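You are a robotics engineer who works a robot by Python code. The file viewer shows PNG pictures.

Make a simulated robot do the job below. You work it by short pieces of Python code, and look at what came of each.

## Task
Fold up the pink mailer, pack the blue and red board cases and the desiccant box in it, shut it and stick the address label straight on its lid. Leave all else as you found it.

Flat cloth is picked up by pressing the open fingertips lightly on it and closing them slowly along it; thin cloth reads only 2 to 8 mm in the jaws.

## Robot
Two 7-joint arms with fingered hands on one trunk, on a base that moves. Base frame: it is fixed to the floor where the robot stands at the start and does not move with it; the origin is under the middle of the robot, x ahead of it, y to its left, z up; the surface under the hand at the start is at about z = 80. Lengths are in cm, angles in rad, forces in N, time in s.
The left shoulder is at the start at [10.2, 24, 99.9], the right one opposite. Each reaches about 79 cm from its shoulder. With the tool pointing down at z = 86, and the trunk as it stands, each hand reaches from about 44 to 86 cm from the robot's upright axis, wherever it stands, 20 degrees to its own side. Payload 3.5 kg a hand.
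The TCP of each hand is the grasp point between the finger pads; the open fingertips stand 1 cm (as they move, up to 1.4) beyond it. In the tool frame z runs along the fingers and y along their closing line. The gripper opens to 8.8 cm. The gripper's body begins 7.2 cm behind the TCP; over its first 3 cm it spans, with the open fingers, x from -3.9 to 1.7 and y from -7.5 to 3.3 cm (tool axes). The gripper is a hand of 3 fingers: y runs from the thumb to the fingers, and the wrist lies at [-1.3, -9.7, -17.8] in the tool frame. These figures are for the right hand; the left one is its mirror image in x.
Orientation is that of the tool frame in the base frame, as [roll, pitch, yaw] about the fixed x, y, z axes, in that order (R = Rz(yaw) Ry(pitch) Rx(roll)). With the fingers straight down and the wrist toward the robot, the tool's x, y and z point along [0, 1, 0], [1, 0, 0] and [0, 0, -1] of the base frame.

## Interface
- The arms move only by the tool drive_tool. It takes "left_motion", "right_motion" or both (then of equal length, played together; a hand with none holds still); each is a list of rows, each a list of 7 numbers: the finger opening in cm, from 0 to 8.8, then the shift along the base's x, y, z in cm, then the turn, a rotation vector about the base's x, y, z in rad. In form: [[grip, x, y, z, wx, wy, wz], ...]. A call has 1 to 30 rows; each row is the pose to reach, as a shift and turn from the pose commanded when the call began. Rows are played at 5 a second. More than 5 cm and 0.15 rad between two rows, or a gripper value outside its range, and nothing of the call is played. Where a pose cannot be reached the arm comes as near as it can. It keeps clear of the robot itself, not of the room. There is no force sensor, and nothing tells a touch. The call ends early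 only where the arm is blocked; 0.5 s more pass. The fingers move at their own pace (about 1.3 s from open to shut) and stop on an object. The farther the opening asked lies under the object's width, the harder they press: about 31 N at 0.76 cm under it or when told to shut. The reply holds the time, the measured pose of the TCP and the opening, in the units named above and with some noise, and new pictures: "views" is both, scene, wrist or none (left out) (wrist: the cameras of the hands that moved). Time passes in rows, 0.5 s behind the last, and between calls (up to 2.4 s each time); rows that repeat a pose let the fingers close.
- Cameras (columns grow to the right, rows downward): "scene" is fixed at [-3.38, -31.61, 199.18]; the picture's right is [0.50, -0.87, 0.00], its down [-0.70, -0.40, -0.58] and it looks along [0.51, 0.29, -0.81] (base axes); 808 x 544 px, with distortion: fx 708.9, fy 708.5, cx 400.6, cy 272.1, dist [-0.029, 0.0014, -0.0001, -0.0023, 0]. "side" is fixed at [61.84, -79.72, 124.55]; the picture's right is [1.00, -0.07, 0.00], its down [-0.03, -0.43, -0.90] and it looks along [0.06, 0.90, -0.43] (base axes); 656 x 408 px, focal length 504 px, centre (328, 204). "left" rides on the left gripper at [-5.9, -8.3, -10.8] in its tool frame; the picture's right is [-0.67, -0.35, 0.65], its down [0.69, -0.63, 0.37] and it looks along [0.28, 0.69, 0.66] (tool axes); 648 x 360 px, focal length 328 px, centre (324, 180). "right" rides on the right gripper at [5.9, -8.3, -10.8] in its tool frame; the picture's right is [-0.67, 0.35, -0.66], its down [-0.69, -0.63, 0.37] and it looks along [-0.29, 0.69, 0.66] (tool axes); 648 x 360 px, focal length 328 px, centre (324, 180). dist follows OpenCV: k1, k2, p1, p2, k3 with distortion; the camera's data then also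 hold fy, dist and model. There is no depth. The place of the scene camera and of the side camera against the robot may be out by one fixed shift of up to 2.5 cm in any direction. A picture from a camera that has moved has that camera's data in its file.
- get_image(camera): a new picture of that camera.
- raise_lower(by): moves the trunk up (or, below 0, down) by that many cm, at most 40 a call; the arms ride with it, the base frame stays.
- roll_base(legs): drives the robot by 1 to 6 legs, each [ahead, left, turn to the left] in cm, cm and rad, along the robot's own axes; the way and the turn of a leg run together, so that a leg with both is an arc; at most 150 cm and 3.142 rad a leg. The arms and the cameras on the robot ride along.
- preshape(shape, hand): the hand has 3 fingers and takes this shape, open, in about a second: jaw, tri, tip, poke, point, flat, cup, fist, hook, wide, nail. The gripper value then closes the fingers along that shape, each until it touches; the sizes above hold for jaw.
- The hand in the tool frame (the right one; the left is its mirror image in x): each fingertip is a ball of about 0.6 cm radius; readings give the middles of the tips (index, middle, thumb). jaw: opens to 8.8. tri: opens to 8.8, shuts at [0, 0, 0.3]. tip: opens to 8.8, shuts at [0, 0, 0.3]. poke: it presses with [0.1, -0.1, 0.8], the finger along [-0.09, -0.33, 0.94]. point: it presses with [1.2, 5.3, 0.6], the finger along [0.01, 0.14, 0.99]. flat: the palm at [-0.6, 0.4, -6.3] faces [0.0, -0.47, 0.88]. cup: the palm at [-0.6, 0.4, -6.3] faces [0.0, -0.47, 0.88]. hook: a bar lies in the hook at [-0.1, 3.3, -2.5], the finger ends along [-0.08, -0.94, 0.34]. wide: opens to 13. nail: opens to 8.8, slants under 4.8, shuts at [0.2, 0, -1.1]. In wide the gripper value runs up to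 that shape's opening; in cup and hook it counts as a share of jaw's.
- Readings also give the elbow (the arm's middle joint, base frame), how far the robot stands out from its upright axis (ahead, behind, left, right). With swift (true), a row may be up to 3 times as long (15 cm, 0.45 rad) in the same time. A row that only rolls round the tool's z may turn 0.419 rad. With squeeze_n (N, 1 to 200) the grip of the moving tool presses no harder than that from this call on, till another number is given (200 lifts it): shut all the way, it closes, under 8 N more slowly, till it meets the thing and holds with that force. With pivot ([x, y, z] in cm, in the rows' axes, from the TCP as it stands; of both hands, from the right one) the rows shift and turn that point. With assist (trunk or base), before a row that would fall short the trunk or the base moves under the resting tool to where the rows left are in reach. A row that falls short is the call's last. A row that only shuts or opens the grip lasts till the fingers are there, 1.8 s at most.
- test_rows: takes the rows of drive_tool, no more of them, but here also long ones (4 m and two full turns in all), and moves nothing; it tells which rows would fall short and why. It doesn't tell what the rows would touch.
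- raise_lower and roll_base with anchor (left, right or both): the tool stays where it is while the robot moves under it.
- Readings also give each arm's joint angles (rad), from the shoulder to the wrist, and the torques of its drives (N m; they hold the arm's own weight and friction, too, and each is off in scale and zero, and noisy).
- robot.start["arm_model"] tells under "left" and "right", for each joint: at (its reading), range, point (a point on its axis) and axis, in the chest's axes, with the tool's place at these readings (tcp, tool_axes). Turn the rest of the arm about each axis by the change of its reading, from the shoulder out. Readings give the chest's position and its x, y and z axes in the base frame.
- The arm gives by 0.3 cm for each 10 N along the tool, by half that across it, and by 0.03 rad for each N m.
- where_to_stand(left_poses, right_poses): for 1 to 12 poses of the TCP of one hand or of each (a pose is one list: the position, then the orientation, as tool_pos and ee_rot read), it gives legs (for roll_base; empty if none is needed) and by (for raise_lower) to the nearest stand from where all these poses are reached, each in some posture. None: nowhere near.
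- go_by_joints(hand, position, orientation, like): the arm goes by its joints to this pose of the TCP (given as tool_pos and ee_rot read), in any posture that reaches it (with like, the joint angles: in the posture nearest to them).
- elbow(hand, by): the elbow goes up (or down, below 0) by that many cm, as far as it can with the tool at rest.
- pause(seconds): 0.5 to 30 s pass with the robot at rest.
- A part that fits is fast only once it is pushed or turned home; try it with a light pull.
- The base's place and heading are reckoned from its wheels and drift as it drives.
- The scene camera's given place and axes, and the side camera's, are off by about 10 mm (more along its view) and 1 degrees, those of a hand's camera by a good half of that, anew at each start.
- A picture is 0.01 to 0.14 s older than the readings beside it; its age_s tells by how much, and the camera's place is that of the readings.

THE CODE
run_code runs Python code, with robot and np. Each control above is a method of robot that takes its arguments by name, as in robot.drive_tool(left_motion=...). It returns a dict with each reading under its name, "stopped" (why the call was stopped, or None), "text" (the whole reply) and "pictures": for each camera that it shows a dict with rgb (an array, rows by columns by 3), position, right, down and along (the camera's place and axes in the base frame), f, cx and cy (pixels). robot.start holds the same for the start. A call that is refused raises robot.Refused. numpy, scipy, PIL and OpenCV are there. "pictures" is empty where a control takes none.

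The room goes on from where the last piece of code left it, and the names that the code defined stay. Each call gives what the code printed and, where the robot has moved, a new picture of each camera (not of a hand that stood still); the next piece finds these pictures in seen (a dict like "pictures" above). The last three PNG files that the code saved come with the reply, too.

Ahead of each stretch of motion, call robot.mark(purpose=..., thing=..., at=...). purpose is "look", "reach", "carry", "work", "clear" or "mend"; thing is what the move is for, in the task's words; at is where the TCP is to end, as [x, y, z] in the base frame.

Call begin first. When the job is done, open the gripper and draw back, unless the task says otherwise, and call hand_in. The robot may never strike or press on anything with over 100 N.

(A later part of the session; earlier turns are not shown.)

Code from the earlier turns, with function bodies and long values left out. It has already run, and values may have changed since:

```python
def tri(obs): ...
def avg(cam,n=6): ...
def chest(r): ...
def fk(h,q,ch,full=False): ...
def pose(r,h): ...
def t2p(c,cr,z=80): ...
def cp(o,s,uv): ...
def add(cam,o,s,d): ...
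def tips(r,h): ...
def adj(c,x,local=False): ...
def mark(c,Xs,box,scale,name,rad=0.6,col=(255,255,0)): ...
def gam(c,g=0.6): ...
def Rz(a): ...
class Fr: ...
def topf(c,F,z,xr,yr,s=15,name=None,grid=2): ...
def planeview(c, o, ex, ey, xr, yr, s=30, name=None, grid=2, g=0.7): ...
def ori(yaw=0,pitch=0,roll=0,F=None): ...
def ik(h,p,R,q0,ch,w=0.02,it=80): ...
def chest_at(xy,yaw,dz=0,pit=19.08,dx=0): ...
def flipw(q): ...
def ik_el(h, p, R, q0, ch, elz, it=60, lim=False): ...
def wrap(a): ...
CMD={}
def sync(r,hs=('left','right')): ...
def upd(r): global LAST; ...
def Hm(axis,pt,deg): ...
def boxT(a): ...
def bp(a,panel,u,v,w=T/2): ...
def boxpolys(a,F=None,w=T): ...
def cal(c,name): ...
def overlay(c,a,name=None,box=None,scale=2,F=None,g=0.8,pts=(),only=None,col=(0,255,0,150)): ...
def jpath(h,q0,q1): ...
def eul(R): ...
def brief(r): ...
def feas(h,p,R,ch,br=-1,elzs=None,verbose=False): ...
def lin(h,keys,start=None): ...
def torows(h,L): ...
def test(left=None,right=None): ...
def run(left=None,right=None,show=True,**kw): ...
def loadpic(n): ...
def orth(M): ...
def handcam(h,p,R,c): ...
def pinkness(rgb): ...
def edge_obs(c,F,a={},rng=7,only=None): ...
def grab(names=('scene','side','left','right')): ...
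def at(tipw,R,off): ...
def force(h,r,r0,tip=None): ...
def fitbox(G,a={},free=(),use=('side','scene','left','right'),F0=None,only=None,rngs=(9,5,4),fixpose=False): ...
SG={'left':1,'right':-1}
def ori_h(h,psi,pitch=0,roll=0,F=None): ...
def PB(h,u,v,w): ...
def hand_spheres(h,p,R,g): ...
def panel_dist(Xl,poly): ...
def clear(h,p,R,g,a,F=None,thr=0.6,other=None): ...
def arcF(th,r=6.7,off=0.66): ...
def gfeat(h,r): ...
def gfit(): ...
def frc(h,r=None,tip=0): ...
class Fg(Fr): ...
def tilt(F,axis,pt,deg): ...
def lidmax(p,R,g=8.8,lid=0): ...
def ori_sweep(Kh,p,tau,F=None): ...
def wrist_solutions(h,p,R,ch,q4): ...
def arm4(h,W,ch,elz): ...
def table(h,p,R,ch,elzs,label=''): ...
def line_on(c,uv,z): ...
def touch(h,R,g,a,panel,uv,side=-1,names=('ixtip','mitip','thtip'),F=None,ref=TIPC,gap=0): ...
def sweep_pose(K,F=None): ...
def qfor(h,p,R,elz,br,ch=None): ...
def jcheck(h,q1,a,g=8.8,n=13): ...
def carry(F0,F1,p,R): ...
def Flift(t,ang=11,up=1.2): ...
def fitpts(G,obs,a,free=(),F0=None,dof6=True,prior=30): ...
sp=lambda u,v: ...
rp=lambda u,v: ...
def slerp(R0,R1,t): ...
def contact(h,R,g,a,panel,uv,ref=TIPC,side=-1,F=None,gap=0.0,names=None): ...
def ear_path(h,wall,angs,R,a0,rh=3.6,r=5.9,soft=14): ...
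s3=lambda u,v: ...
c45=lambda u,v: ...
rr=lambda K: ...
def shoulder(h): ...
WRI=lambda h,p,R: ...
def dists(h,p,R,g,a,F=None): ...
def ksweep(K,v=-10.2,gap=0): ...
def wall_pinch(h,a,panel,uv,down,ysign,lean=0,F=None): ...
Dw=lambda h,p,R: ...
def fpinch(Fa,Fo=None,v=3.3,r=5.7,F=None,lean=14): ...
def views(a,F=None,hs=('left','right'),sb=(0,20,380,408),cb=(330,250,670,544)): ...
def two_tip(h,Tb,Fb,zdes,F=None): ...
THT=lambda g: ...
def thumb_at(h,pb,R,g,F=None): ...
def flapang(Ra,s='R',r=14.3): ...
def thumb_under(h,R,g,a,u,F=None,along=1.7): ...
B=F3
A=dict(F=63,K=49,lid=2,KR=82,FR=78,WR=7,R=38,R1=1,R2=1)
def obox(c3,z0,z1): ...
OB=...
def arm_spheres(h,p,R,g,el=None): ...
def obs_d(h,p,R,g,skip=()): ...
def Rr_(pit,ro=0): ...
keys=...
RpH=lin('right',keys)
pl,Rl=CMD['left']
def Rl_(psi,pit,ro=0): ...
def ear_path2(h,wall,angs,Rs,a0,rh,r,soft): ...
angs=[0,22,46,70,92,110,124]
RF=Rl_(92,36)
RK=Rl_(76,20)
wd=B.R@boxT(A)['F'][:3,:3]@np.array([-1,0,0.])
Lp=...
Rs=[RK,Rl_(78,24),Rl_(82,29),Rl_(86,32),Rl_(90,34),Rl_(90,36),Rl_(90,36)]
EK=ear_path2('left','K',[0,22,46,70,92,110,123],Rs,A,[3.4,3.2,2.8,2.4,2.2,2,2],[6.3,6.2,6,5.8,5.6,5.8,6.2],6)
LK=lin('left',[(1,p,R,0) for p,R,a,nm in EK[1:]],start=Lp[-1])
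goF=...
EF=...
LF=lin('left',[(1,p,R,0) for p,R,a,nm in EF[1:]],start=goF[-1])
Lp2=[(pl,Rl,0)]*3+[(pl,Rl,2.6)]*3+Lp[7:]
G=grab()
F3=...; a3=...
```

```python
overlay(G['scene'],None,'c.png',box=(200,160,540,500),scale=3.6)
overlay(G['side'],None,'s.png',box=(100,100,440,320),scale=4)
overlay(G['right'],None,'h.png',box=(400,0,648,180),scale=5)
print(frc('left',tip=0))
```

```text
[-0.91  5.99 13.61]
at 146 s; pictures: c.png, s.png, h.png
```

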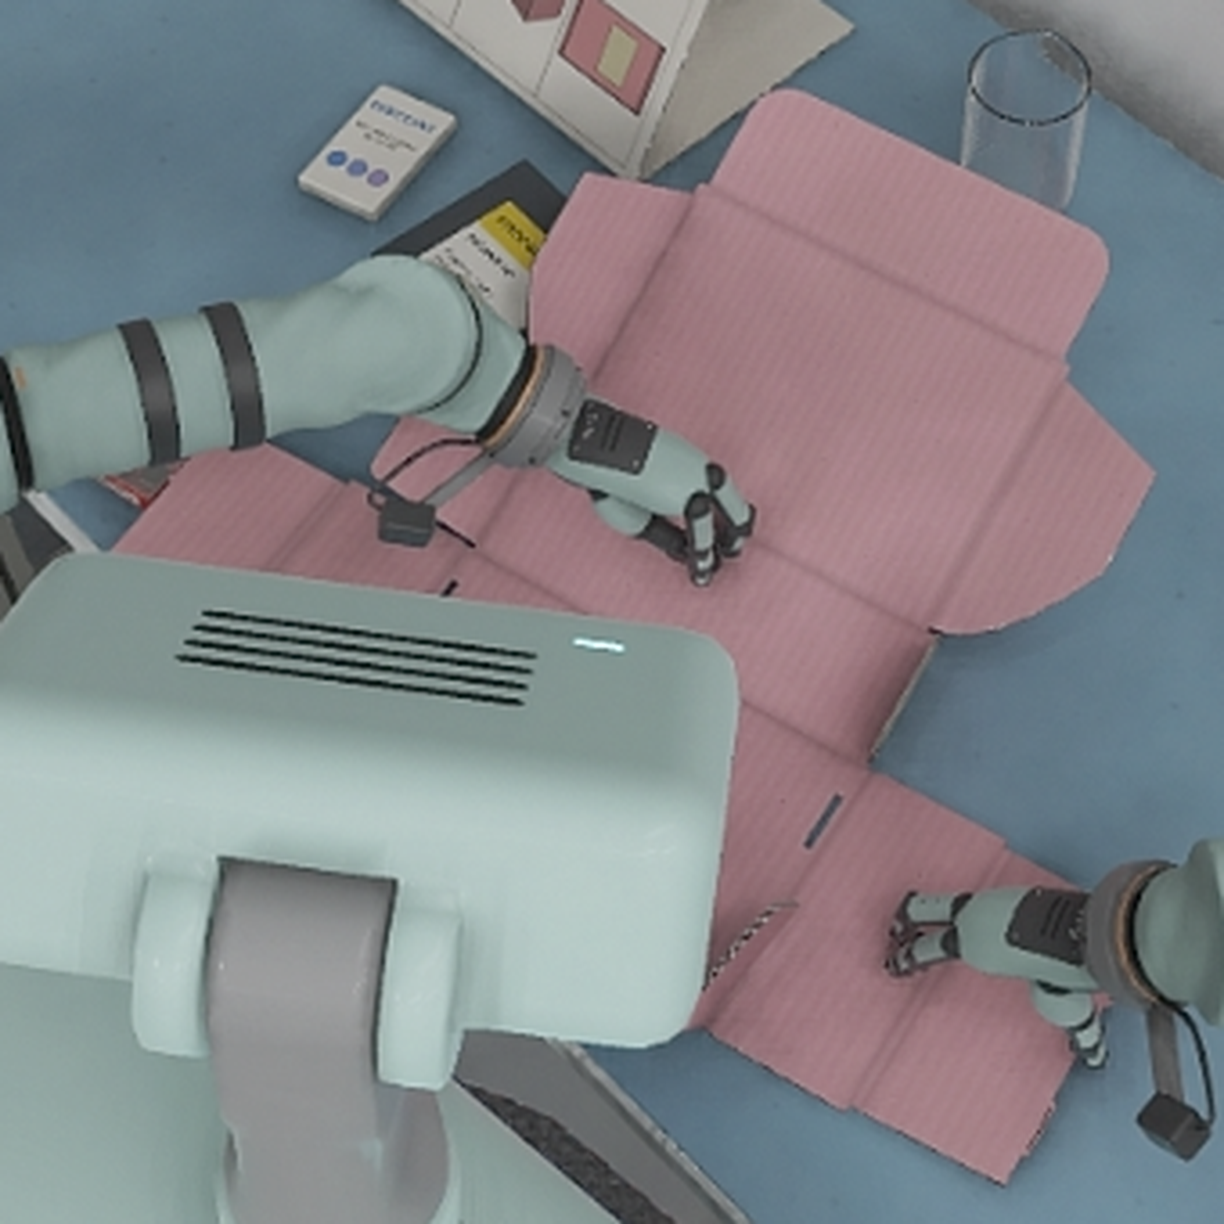

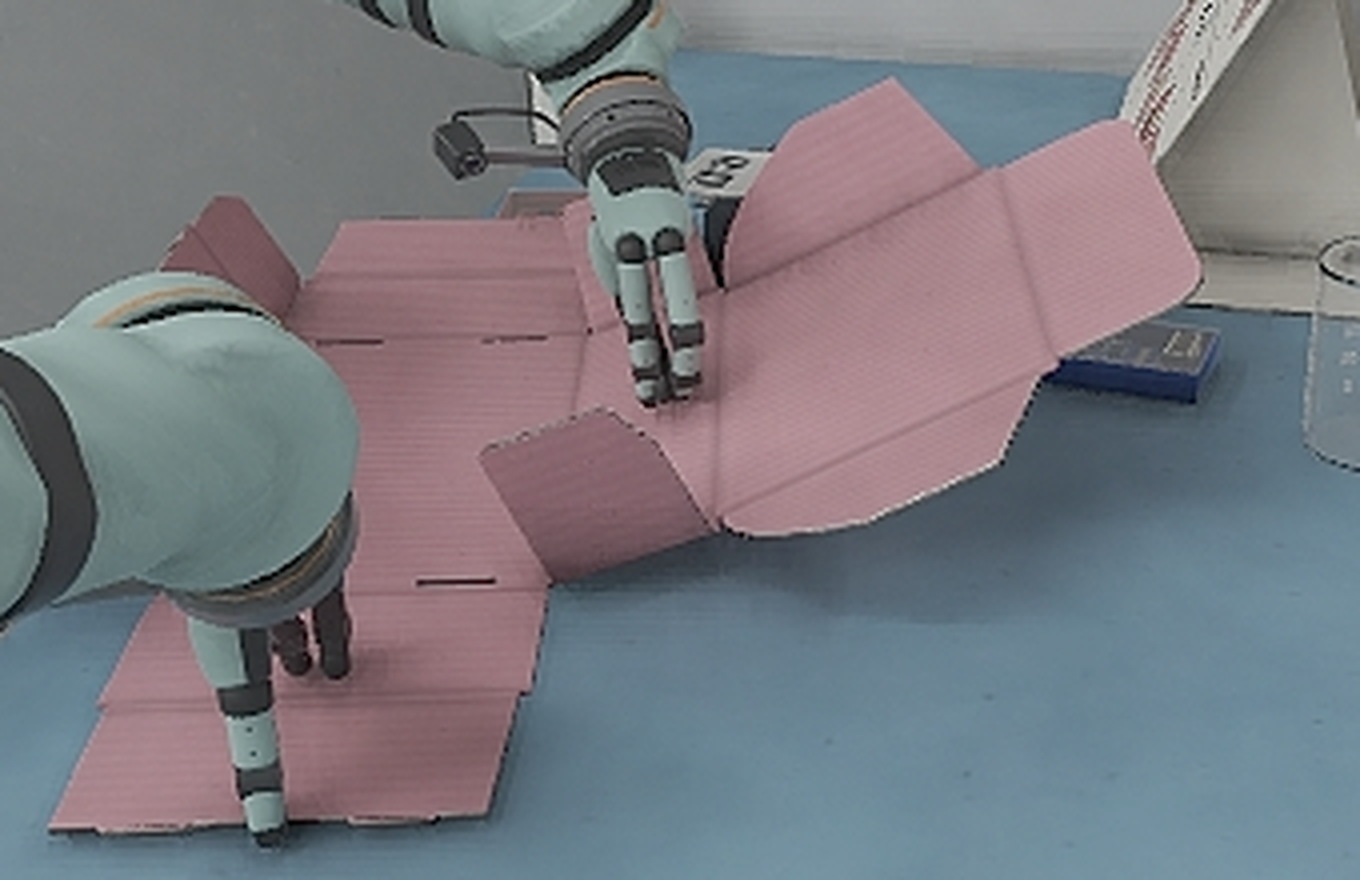

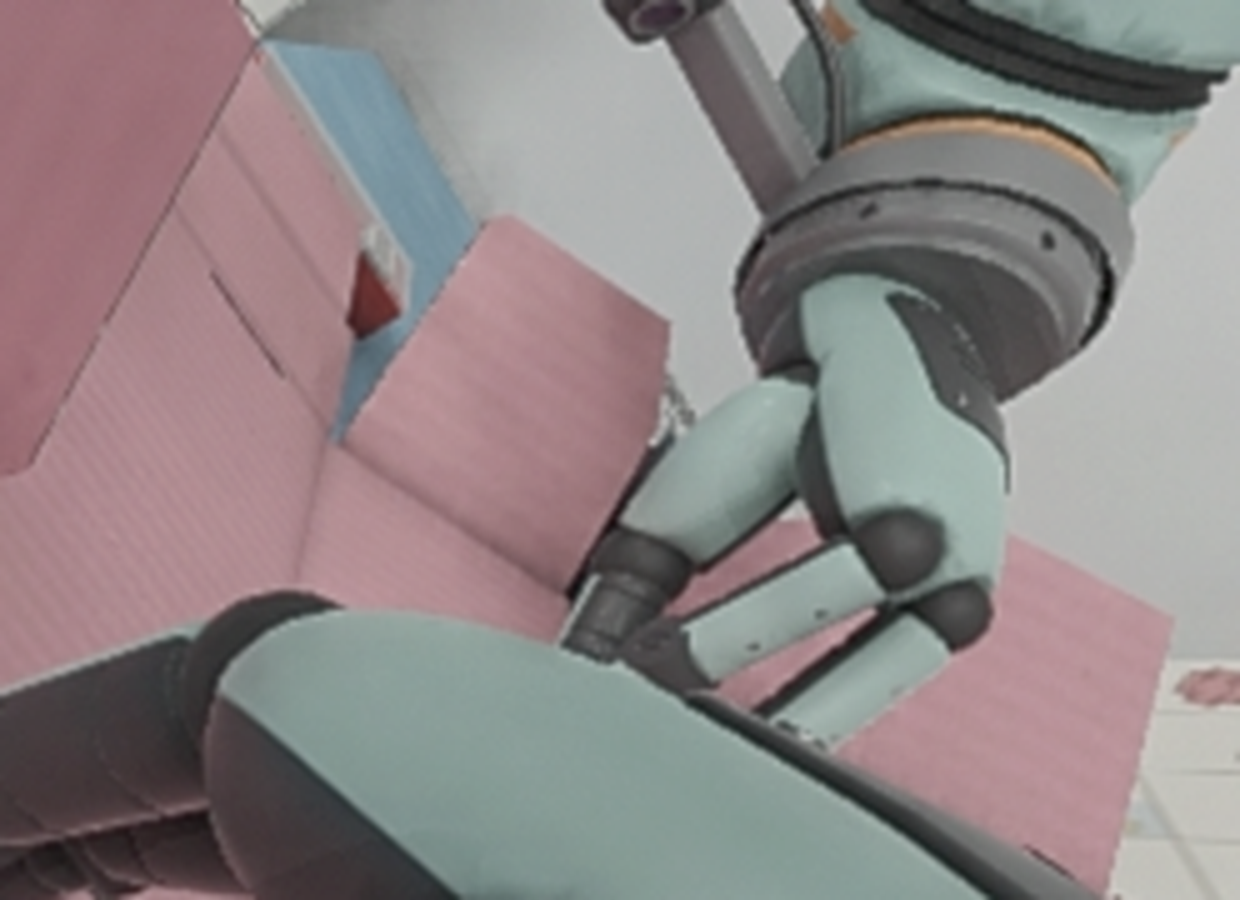

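```python
s4=lambda u,v:np.array([100+u/4,100+v/4]); c36=lambda u,v:np.array([200+u/3.6,160+v/3.6])
obs=[('side','base',(4.25,-11.72),s4(456,581)),('side','base',(4.25,11.72),s4(515,340)),('side','base',(-4.25,11.72),s4(347,342)),('side','R2',(-7.45,-28.2),s4(50,829)),('side','R2',(7.45,-28.2),s4(489,812)),
('side','lid',(15.7,-11.3),s4(716,522)),('side','lid',(31.4,-11.3),s4(1058,360)),('side','lid',(31.4,11.3),s4(1000,168)),('side','WL',(28.35,18.05),s4(892,77)),('side','WR',(28.35,-18.05),s4(1001,462)),('side','L2',(-7.45,28.2),s4(343,224)),('side','FL',(-13.9,19.7),s4(236,196)),
('scene','base',(4.25,-11.72),c36(823,821)),('scene','R2',(-7.45,-28.2),c36(1005,1183)),('scene','WR',(28.35,-18.05),c36(1155,474)),('scene','WL',(28.35,18.05),c36(585,173)),('scene','KL',(8.7,19.7),c36(373,465))]
Bprev=B
F0=Fr(B.w((0,19,0)),B.yaw)
Fm,am=fitpts(G,obs,dict(F=63,K=25,lid=0,KR=82,FR=78,WR=7,WL=40,KL=40,R=0,R1=2,R2=2),free=('K','lid','WL','WR','KL','F','R2','L'),F0=F0,dof6=False)
B=Fr(Fm.o,np.arctan2(Fm.R[1,0],Fm.R[0,0])); A=am; print(B.o,np.degrees(B.yaw),Bprev.o,np.degrees(Bprev.yaw))
views(A,B,sb=(100,80,440,330),cb=(200,160,560,500)); brief(LAST)
```

```text
pose [ 1.69  0.62  0.    0.   -0.   -2.7 ] {'K': 19.2, 'lid': 7.4, 'WL': 56.7, 'WR': 1.6, 'KL': 44.3, 'F': 55.3, 'R2': -0.1, 'L': 5.6} res [0.7 5.1 5.5 0.3 0.5 1.  1.4 3.6 4.5 0.5 0.9 8.5 0.1 0.5 1.5 3.7 3.6]
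[44.54  5.16 80.11] -0.8103572975298845 [ 43.5  -14.5   80.11] 1.8855705491327166
t 145.9 stopped None
left jaw tcp [12.41  0.26  3.53] err(B) [-0.21  0.39  0.63] rot [-0.12 -0.7   0.38] open 0.0
   tips [[11.9, 0.15, 3.27], [13.27, 0.38, 3.5], [12.62, 0.14, 3.66]] tool [[-0.53, -0.13, 0.22], [0.85, 0.12, 0.09], [0.16, 0.21, -0.06]]
   q [0.419, 1.093, -0.541, 1.707, 2.157, -0.836, -0.871] tau [2.39, 6.5, 0.63, 0.48, -0.7, -0.58, 0.05] elb [30.15, 35.12, 102.27]
right jaw tcp [ -0.14 -23.96   0.91] err(B) [-0.19  0.26  0.89] rot [ 2.36 -0.57  0.17] open 8.09
   tips [[-0.94, -18.97, 0.96], [0.65, -18.97, 0.71], [0.15, -29.02, 0.58]] tool [[0.55, 5.02, 0.15], [-1.04, 4.93, 0.41], [-0.04, -5.08, 0.13]]
   q [1.166, 0.77, -1.4, 1.803, -1.756, 0.841, 2.222] tau [3.51, 2.32, -2.2, -1.11, -0.98, 0.96, -0.1] elb [31.98, -52.92, 106.83]
at 146 s; pictures: s.png, c.png, h.png
```

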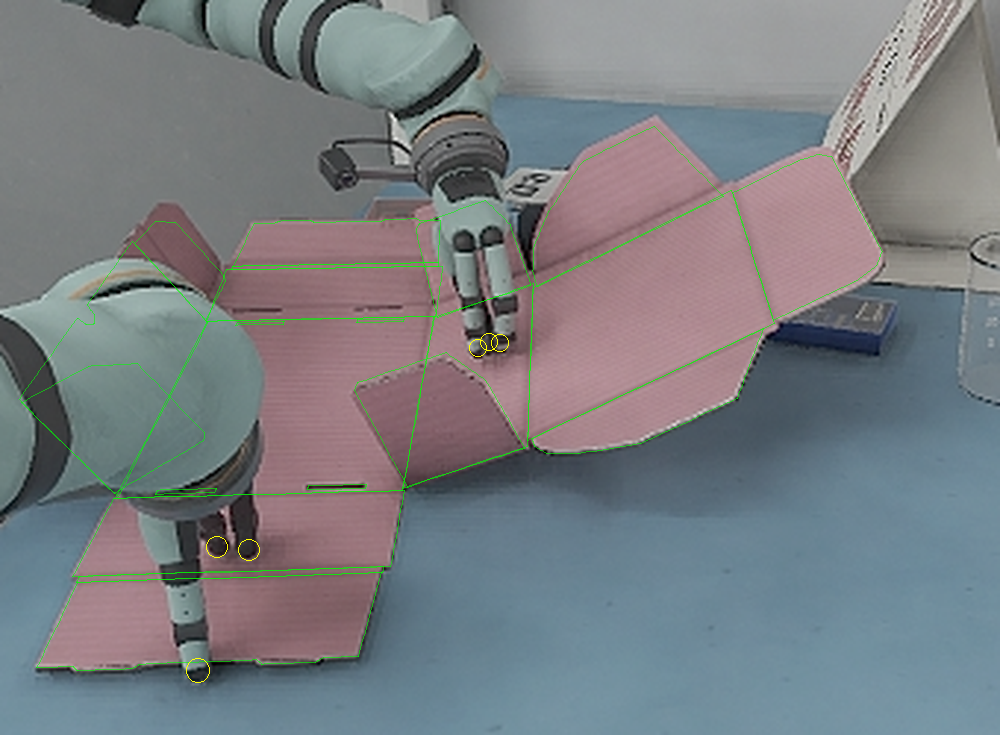

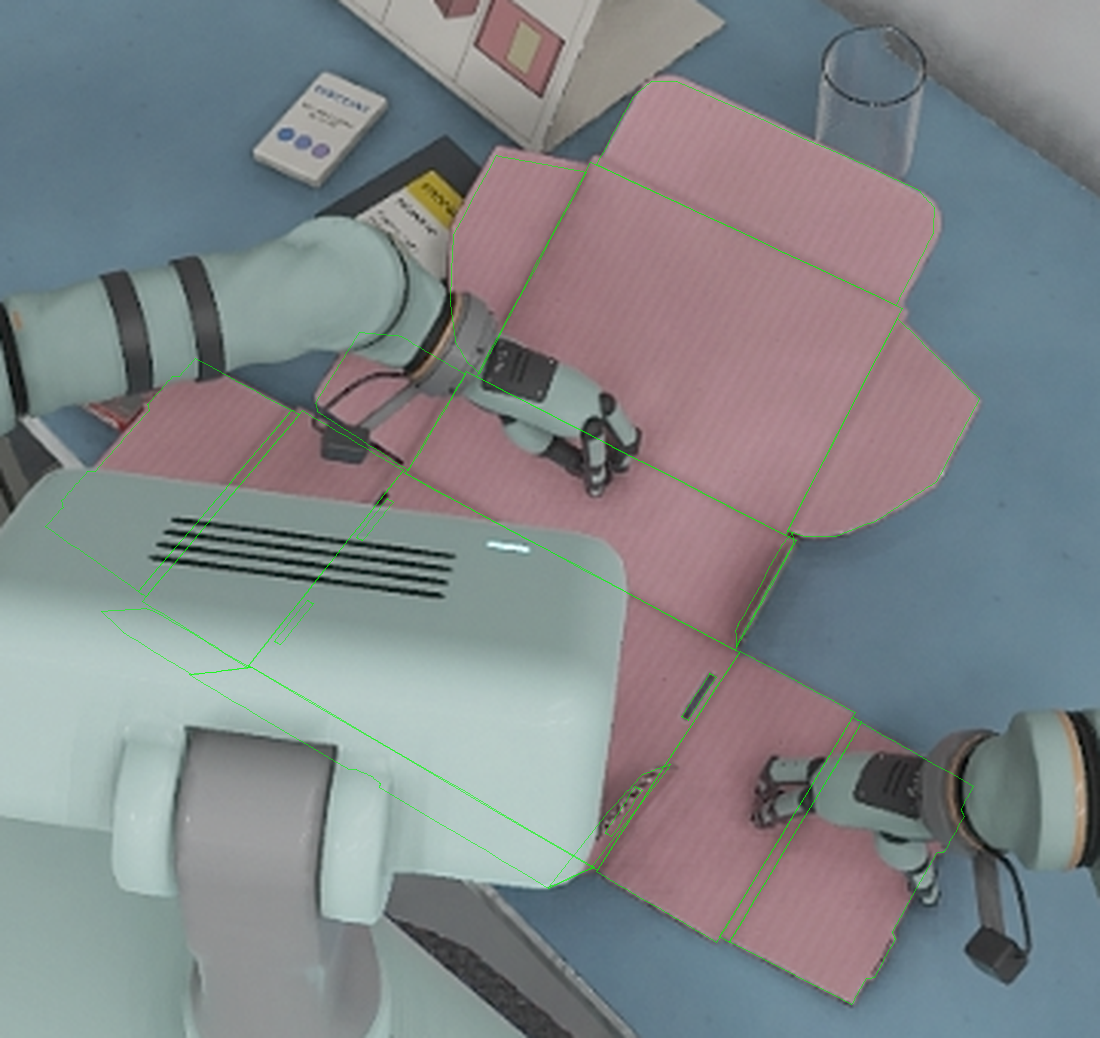

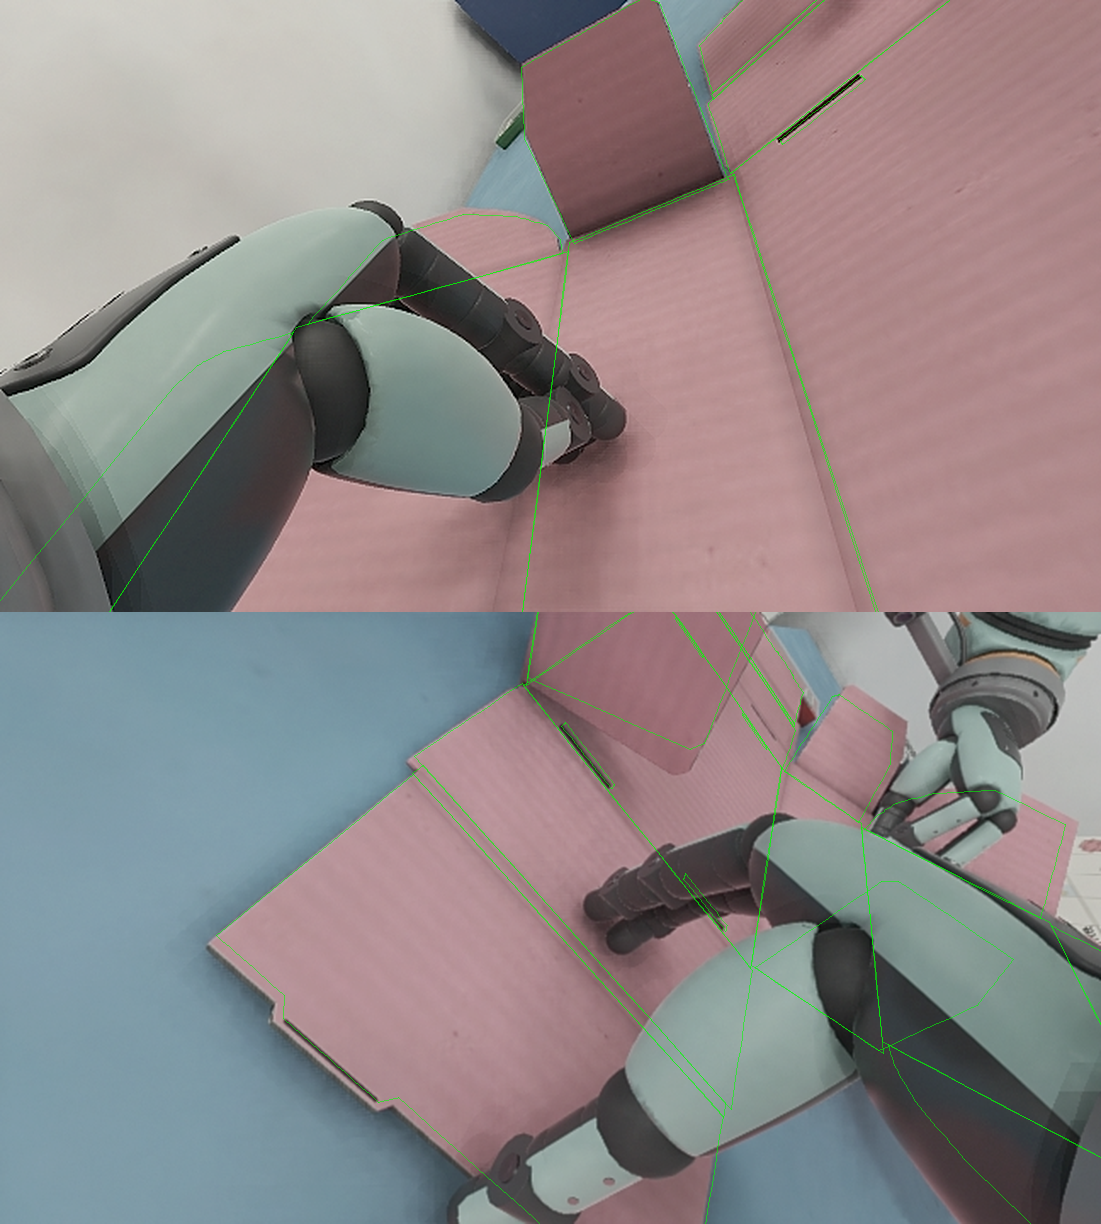

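```python
pl,Rl=CMD['left']; pr,Rr=CMD['right']
Lp=lin('left',[(1,pl+[0,0,1.5],Rl,0),(2,pl+B.R@[-1.5,-0.5,7],Rl,0),(2,pl+B.R@[-5,-2,12.5],Rl,0)])
Rp=lin('right',[(2,pr,Rr,8.8),(1,thumb_at('right',(0.2,-29.5,1.2),Rr_(6),8.8),Rr_(6),8.8),(4,thumb_at('right',(0.2,-29.9,1.4),Rr_(37),6.5),Rr_(37),6.5)])
for l in Lp: print(B.l(l[0]).round(1),obs_d('left',*l),clear('left',*l,{**A,'K':32},thr=1))
robot.mark(purpose='mend',thing='pink mailer (ease off it, it slid against the dispenser)',at=Rp[-1][0].tolist())
r=run(Lp,Rp)
G=grab()
F3,a3=fitbox(G,{**A,'K':28,'lid':0,'R':13,'F':63},free=('K','lid','R'),only=['WR','flap','lid','R','R2'],rngs=(14,9,5,4))
views(a3,F3,sb=(100,80,440,330),cb=(200,160,560,500),hs=('right',))
```

```text
[12.6 -0.1  4.4] {} ['K:mitip -0.03', 'lid:mitip 0.24']
[11.9 -0.4  7.1] {} []
[11.1 -0.6  9.9] {} []
[ 9.4 -1.4 12.6] {} []
[ 7.6 -2.1 15.4] {} []
NOTE ["left joints allow a turn about the tool's z of: [4.189, -0.175]", "right joints allow a turn about the tool's z of: [0.698, -3.84]"]
t 148.9 stopped None
left jaw tcp [ 7.63 -2.2  15.3 ] err(B) [ 0.   -0.08 -0.1 ] rot [ 0.06  0.08 -0.13] open 0.0
   tips [[7.11, -2.31, 15.05], [8.54, -2.18, 15.24], [7.83, -2.33, 15.43]] tool [[-0.53, -0.13, 0.22], [0.88, 0.2, 0.14], [0.16, 0.21, -0.06]]
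   q [0.461, 1.398, -0.475, 2.122, 2.093, -0.733, -0.473] tau [7.2, 8.2, 6.2, 1.35, 0.22, 0.43, 0.09] elb [29.48, 38.97, 110.91]
right jaw tcp [  0.3  -26.89   3.6 ] err(B) [ 0.1   0.06 -0.23] rot [0.05 0.   0.26] open 6.4
   tips [[-0.18, -23.69, 5.57], [1.2, -23.59, 5.74], [0.23, -29.92, 1.05]] tool [[0.46, 3.74, 0.36], [-0.92, 3.92, 0.28], [0.08, -3.96, 0.21]]
   q [0.703, 0.836, -0.955, 1.67, -1.077, 0.976, 1.307] tau [9.18, 4.98, 5.52, 2.12, 0.43, 0.09, 0.01] elb [22.09, -56.44, 99.49]
n 104 rms 0.51 shift [ 0.14 -0.41 -0.77] {'K': 47.0, 'lid': -10.1, 'R': 9.8}
at 149 s; pictures: scene, right, left, side, s.png, c.png, h.png
```

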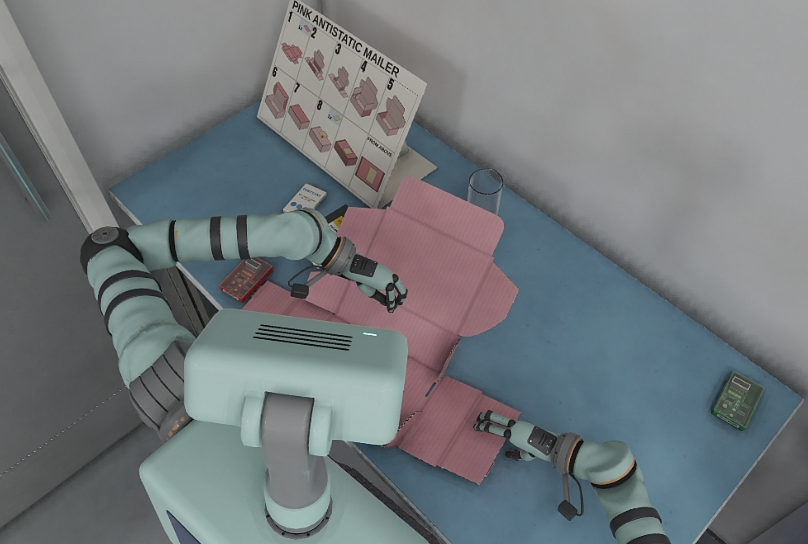

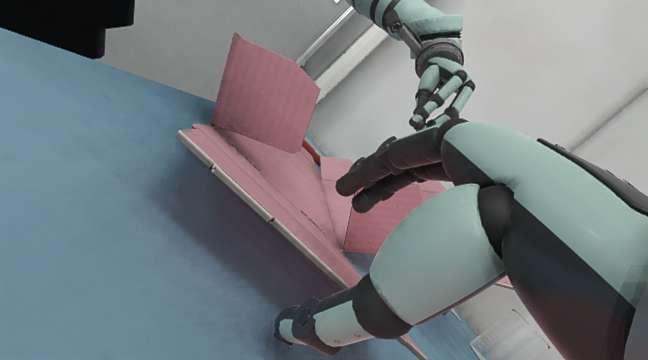

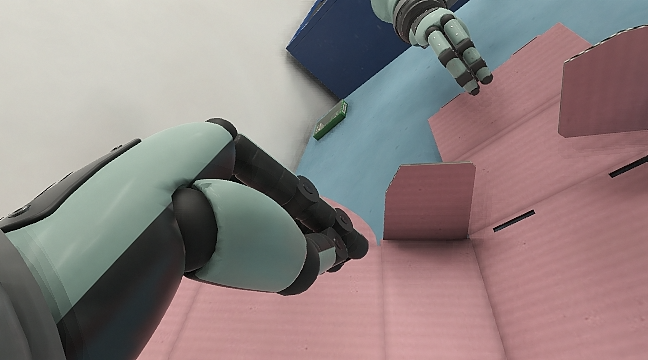

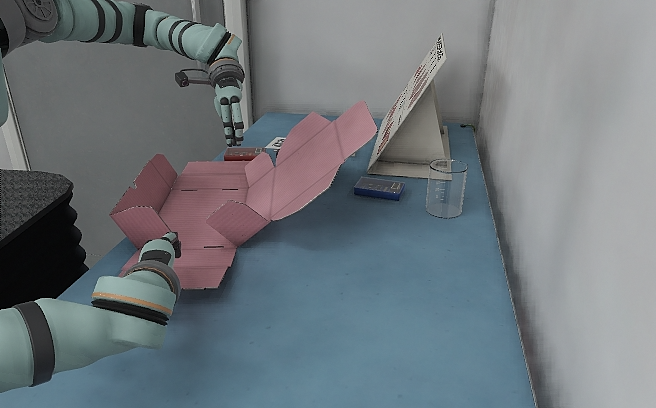

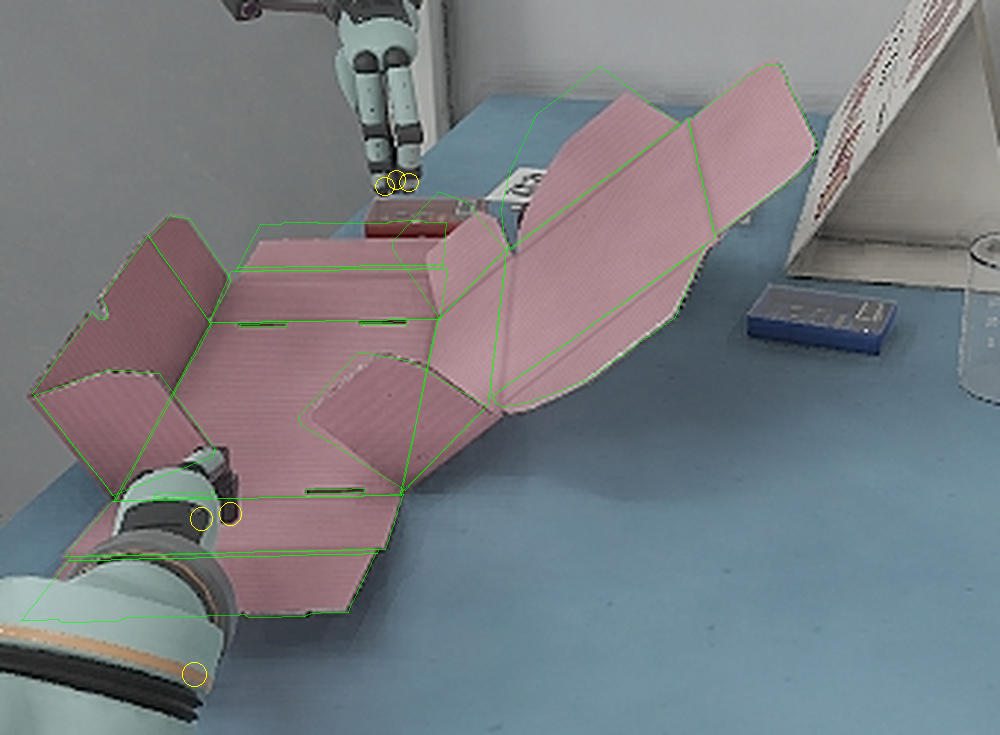

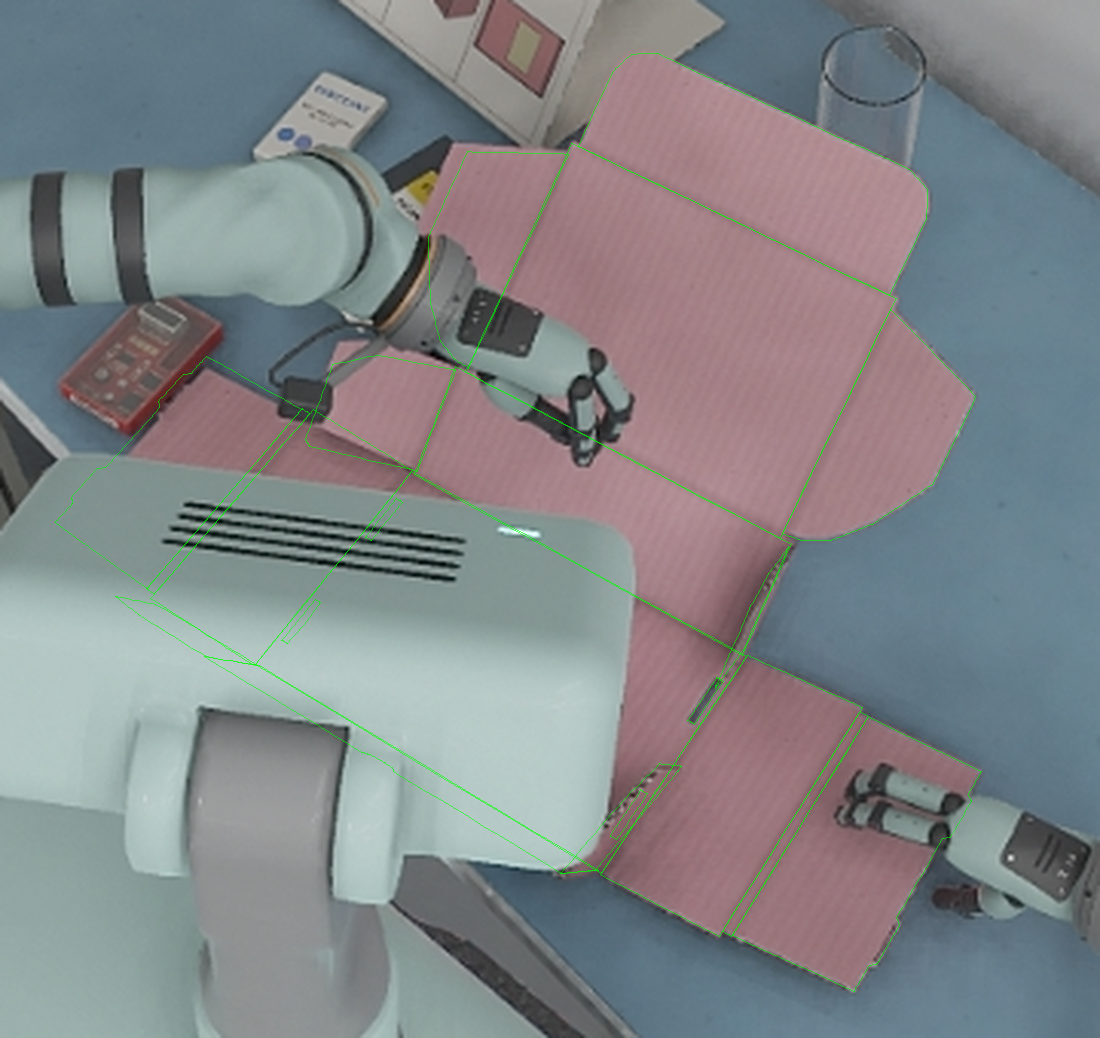

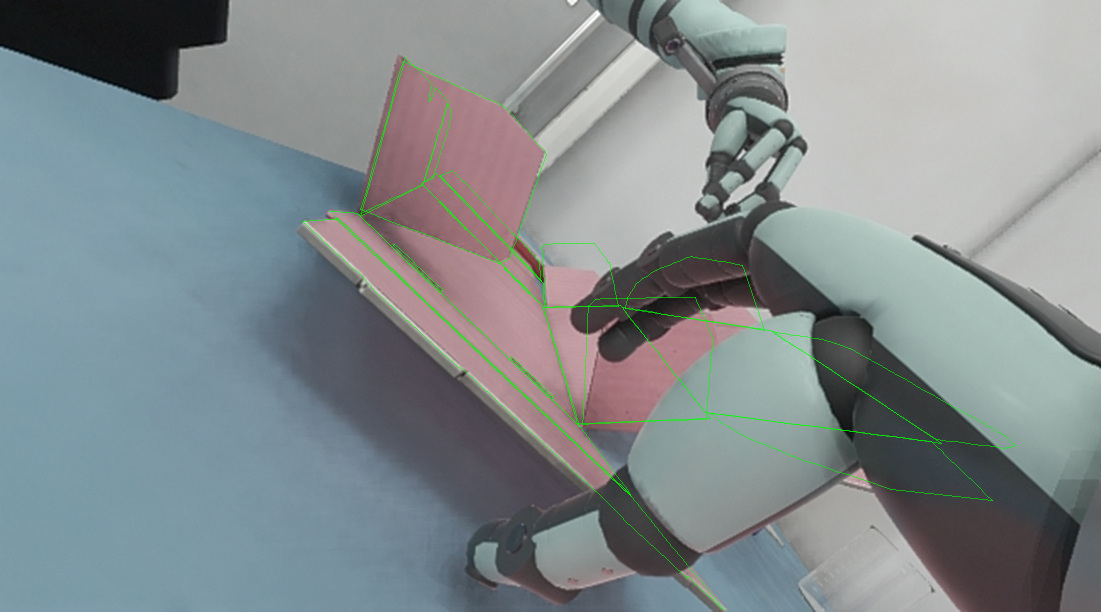

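```python
B=F3; A=dict(F=61,K=41,lid=-2,KR=82,FR=78,WR=5,WL=28,KL=20,R=10,R1=1,R2=1)
R43=Rr_(43)
Rp=lin('right',[(2,B.w((0.5,-25.8,3.4)),R43,4.0),(2,B.w((0.5,-25.3,4.2)),R43,0),(3,B.w((0.5,-25.3,4.2)),R43,0)])
for l in Rp[:3]: print(B.l(l[0]).round(1),clear('right',*l,A,thr=1))
robot.mark(purpose='mend',thing='pink mailer (pinch its flap to draw it back)',at=Rp[-1][0].tolist())
r=run(None,Rp)
G=grab()
F3,a3=fitbox(G,{**A,'R':13,'R1':6,'R2':6},free=('K','lid','R'),only=['WR','flap','lid','R','R2','L','L2'],rngs=(9,5,4))
views(a3,F3,sb=(100,80,440,330),cb=(200,160,560,500),hs=('right',))
```

```text
[  0.5 -26.2   3.6] ['table:thtip 0.75', 'R2:th0 0.71']
[  0.5 -25.8   3.4] ['table:thtip 0.80', 'R2:th1 0.15']
[  0.5 -25.5   3.8] ['R2:th0 -0.70']
NOTE ["right joints allow a turn about the tool's z of: [2.618, -3.84]"]
t 150.7 stopped None
left jaw tcp [ 7.55 -1.7  15.34] err(B) [ 0.04 -0.09 -0.06] rot [ 0.06  0.08 -0.13] open 0.0
   tips [[7.03, -1.81, 15.09], [8.46, -1.66, 15.28], [7.75, -1.82, 15.47]] tool [[-0.53, -0.13, 0.22], [0.88, 0.2, 0.14], [0.16, 0.21, -0.06]]
   q [0.463, 1.398, -0.475, 2.121, 2.093, -0.733, -0.471] tau [6.91, 8.68, 6.47, 1.27, 0.3, 0.41, 0.04] elb [29.48, 38.97, 110.91]
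right jaw tcp [  0.52 -25.34   3.99] err(B) [ 0.02 -0.04 -0.21] rot [0.23 0.23 0.05] open 1.59
   tips [[0.06, -24.35, 4.46], [1.44, -24.24, 4.48], [0.37, -26.4, 2.61]] tool [[0.46, 1.05, 0.34], [-0.92, 1.14, 0.39], [0.15, -1.72, 0.28]]
   q [0.653, 0.778, -0.909, 1.627, -1.011, 1.009, 1.213] tau [9.21, 4.88, 5.46, 2.51, 0.48, 0.11, 0.02] elb [21.93, -55.38, 97.4]
n 112 rms 0.79 shift [-0.07 -0.03  0.02] {'K': 41.6, 'lid': -2.4, 'R': 11.2}
at 151 s; pictures: scene, right, side, s.png, c.png, h.png
```

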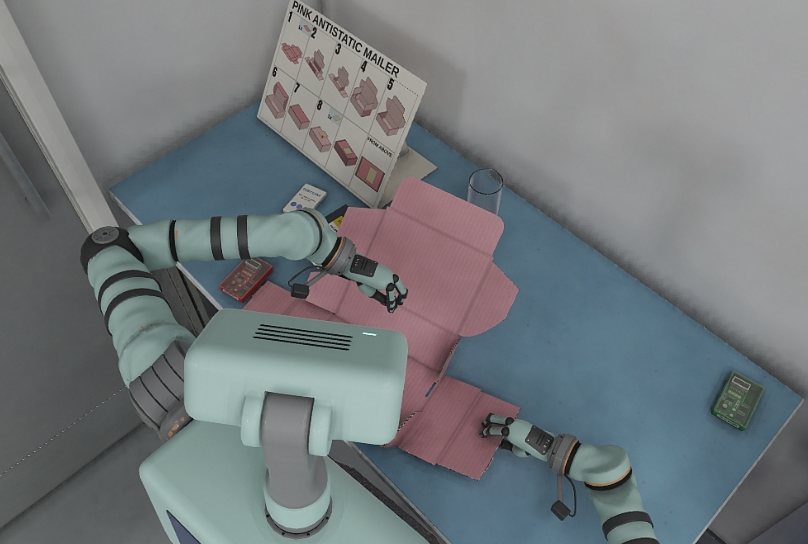

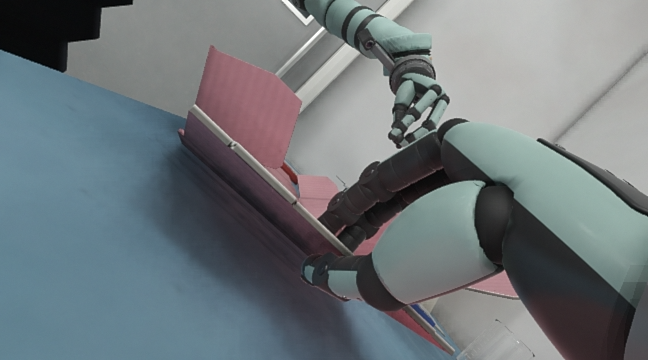

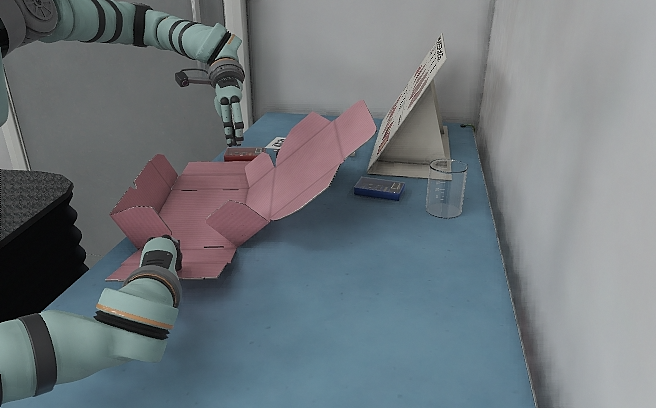

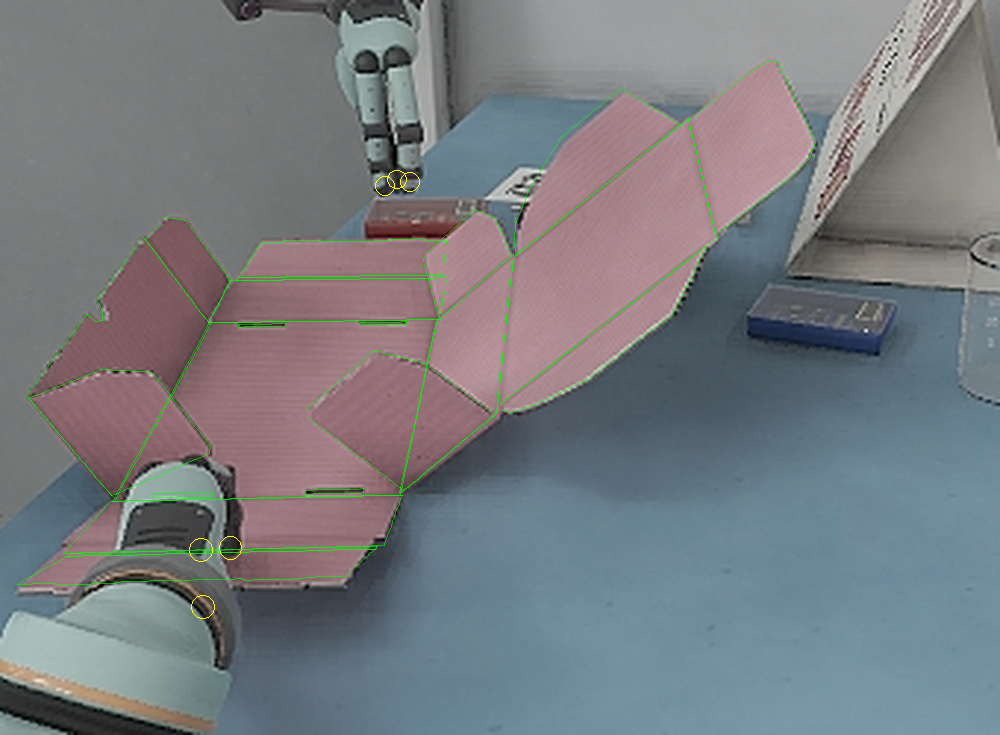

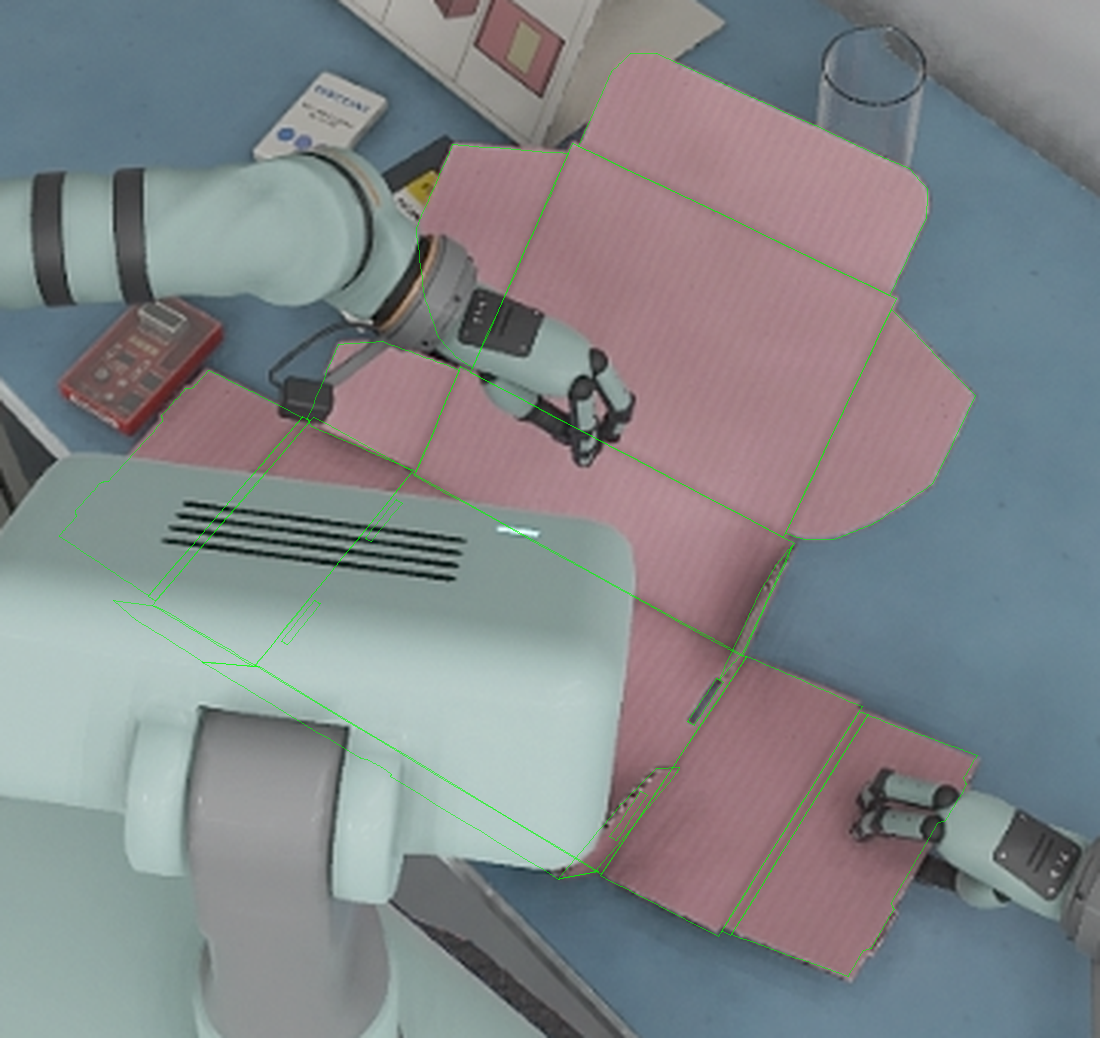

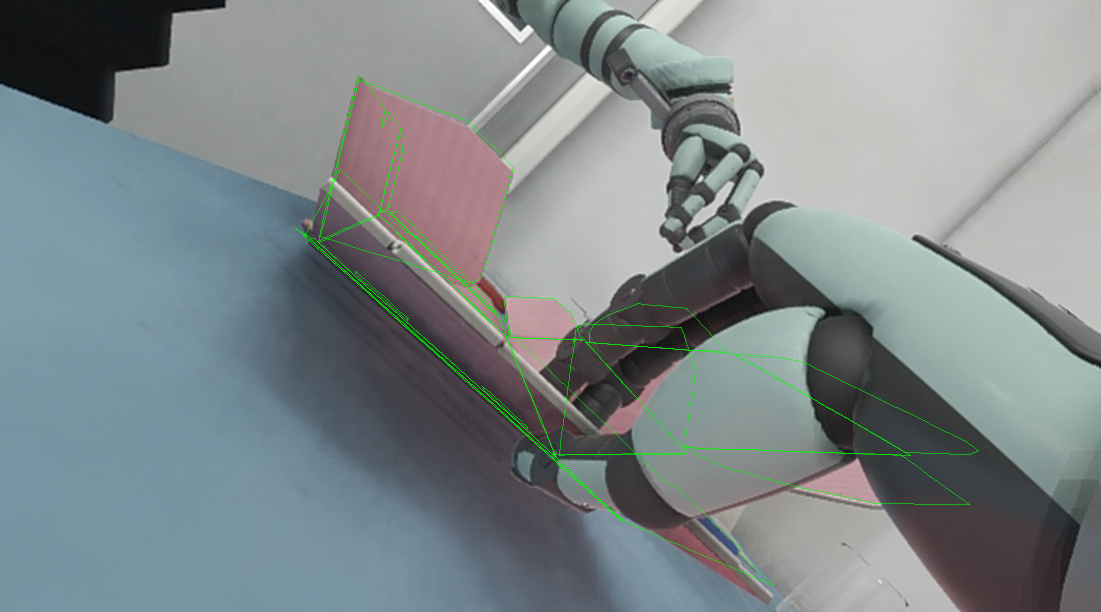

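```python
r=upd(robot.pause(seconds=0.5)); brief(r)
G=grab(); overlay(G['right'],None,'h.png',box=(200,120,520,360),scale=3.5)
```

```text
t 151.5 stopped None
left jaw tcp [ 7.55 -1.67 15.33] err(B) [ 0.04 -0.06 -0.07] rot [ 0.08  0.21 -0.13] open 0.0
   tips [[7.02, -1.78, 15.08], [8.46, -1.63, 15.27], [7.75, -1.79, 15.46]] tool [[-0.53, -0.13, 0.22], [0.88, 0.2, 0.14], [0.16, 0.21, -0.06]]
   q [0.463, 1.396, -0.475, 2.121, 2.093, -0.735, -0.471] tau [6.88, 8.51, 6.49, 1.19, 0.29, 0.4, 0.04] elb [29.48, 38.97, 110.91]
right jaw tcp [  0.52 -25.3    4.03] err(B) [ 0.02 -0.   -0.17] rot [0.41 0.29 0.17] open 0.43
   tips [[0.01, -24.91, 4.13], [1.13, -24.73, 4.06], [0.43, -25.75, 3.41]] tool [[0.51, 0.35, 0.2], [-0.61, 0.43, 0.37], [0.09, -0.75, 0.14]]
   q [0.651, 0.777, -0.906, 1.625, -1.009, 1.012, 1.21] tau [8.17, 4.89, 4.72, 1.78, 0.17, -0.01, -0.06] elb [21.58, -55.11, 97.56]
at 152 s; pictures: scene, right, side, h.png
```

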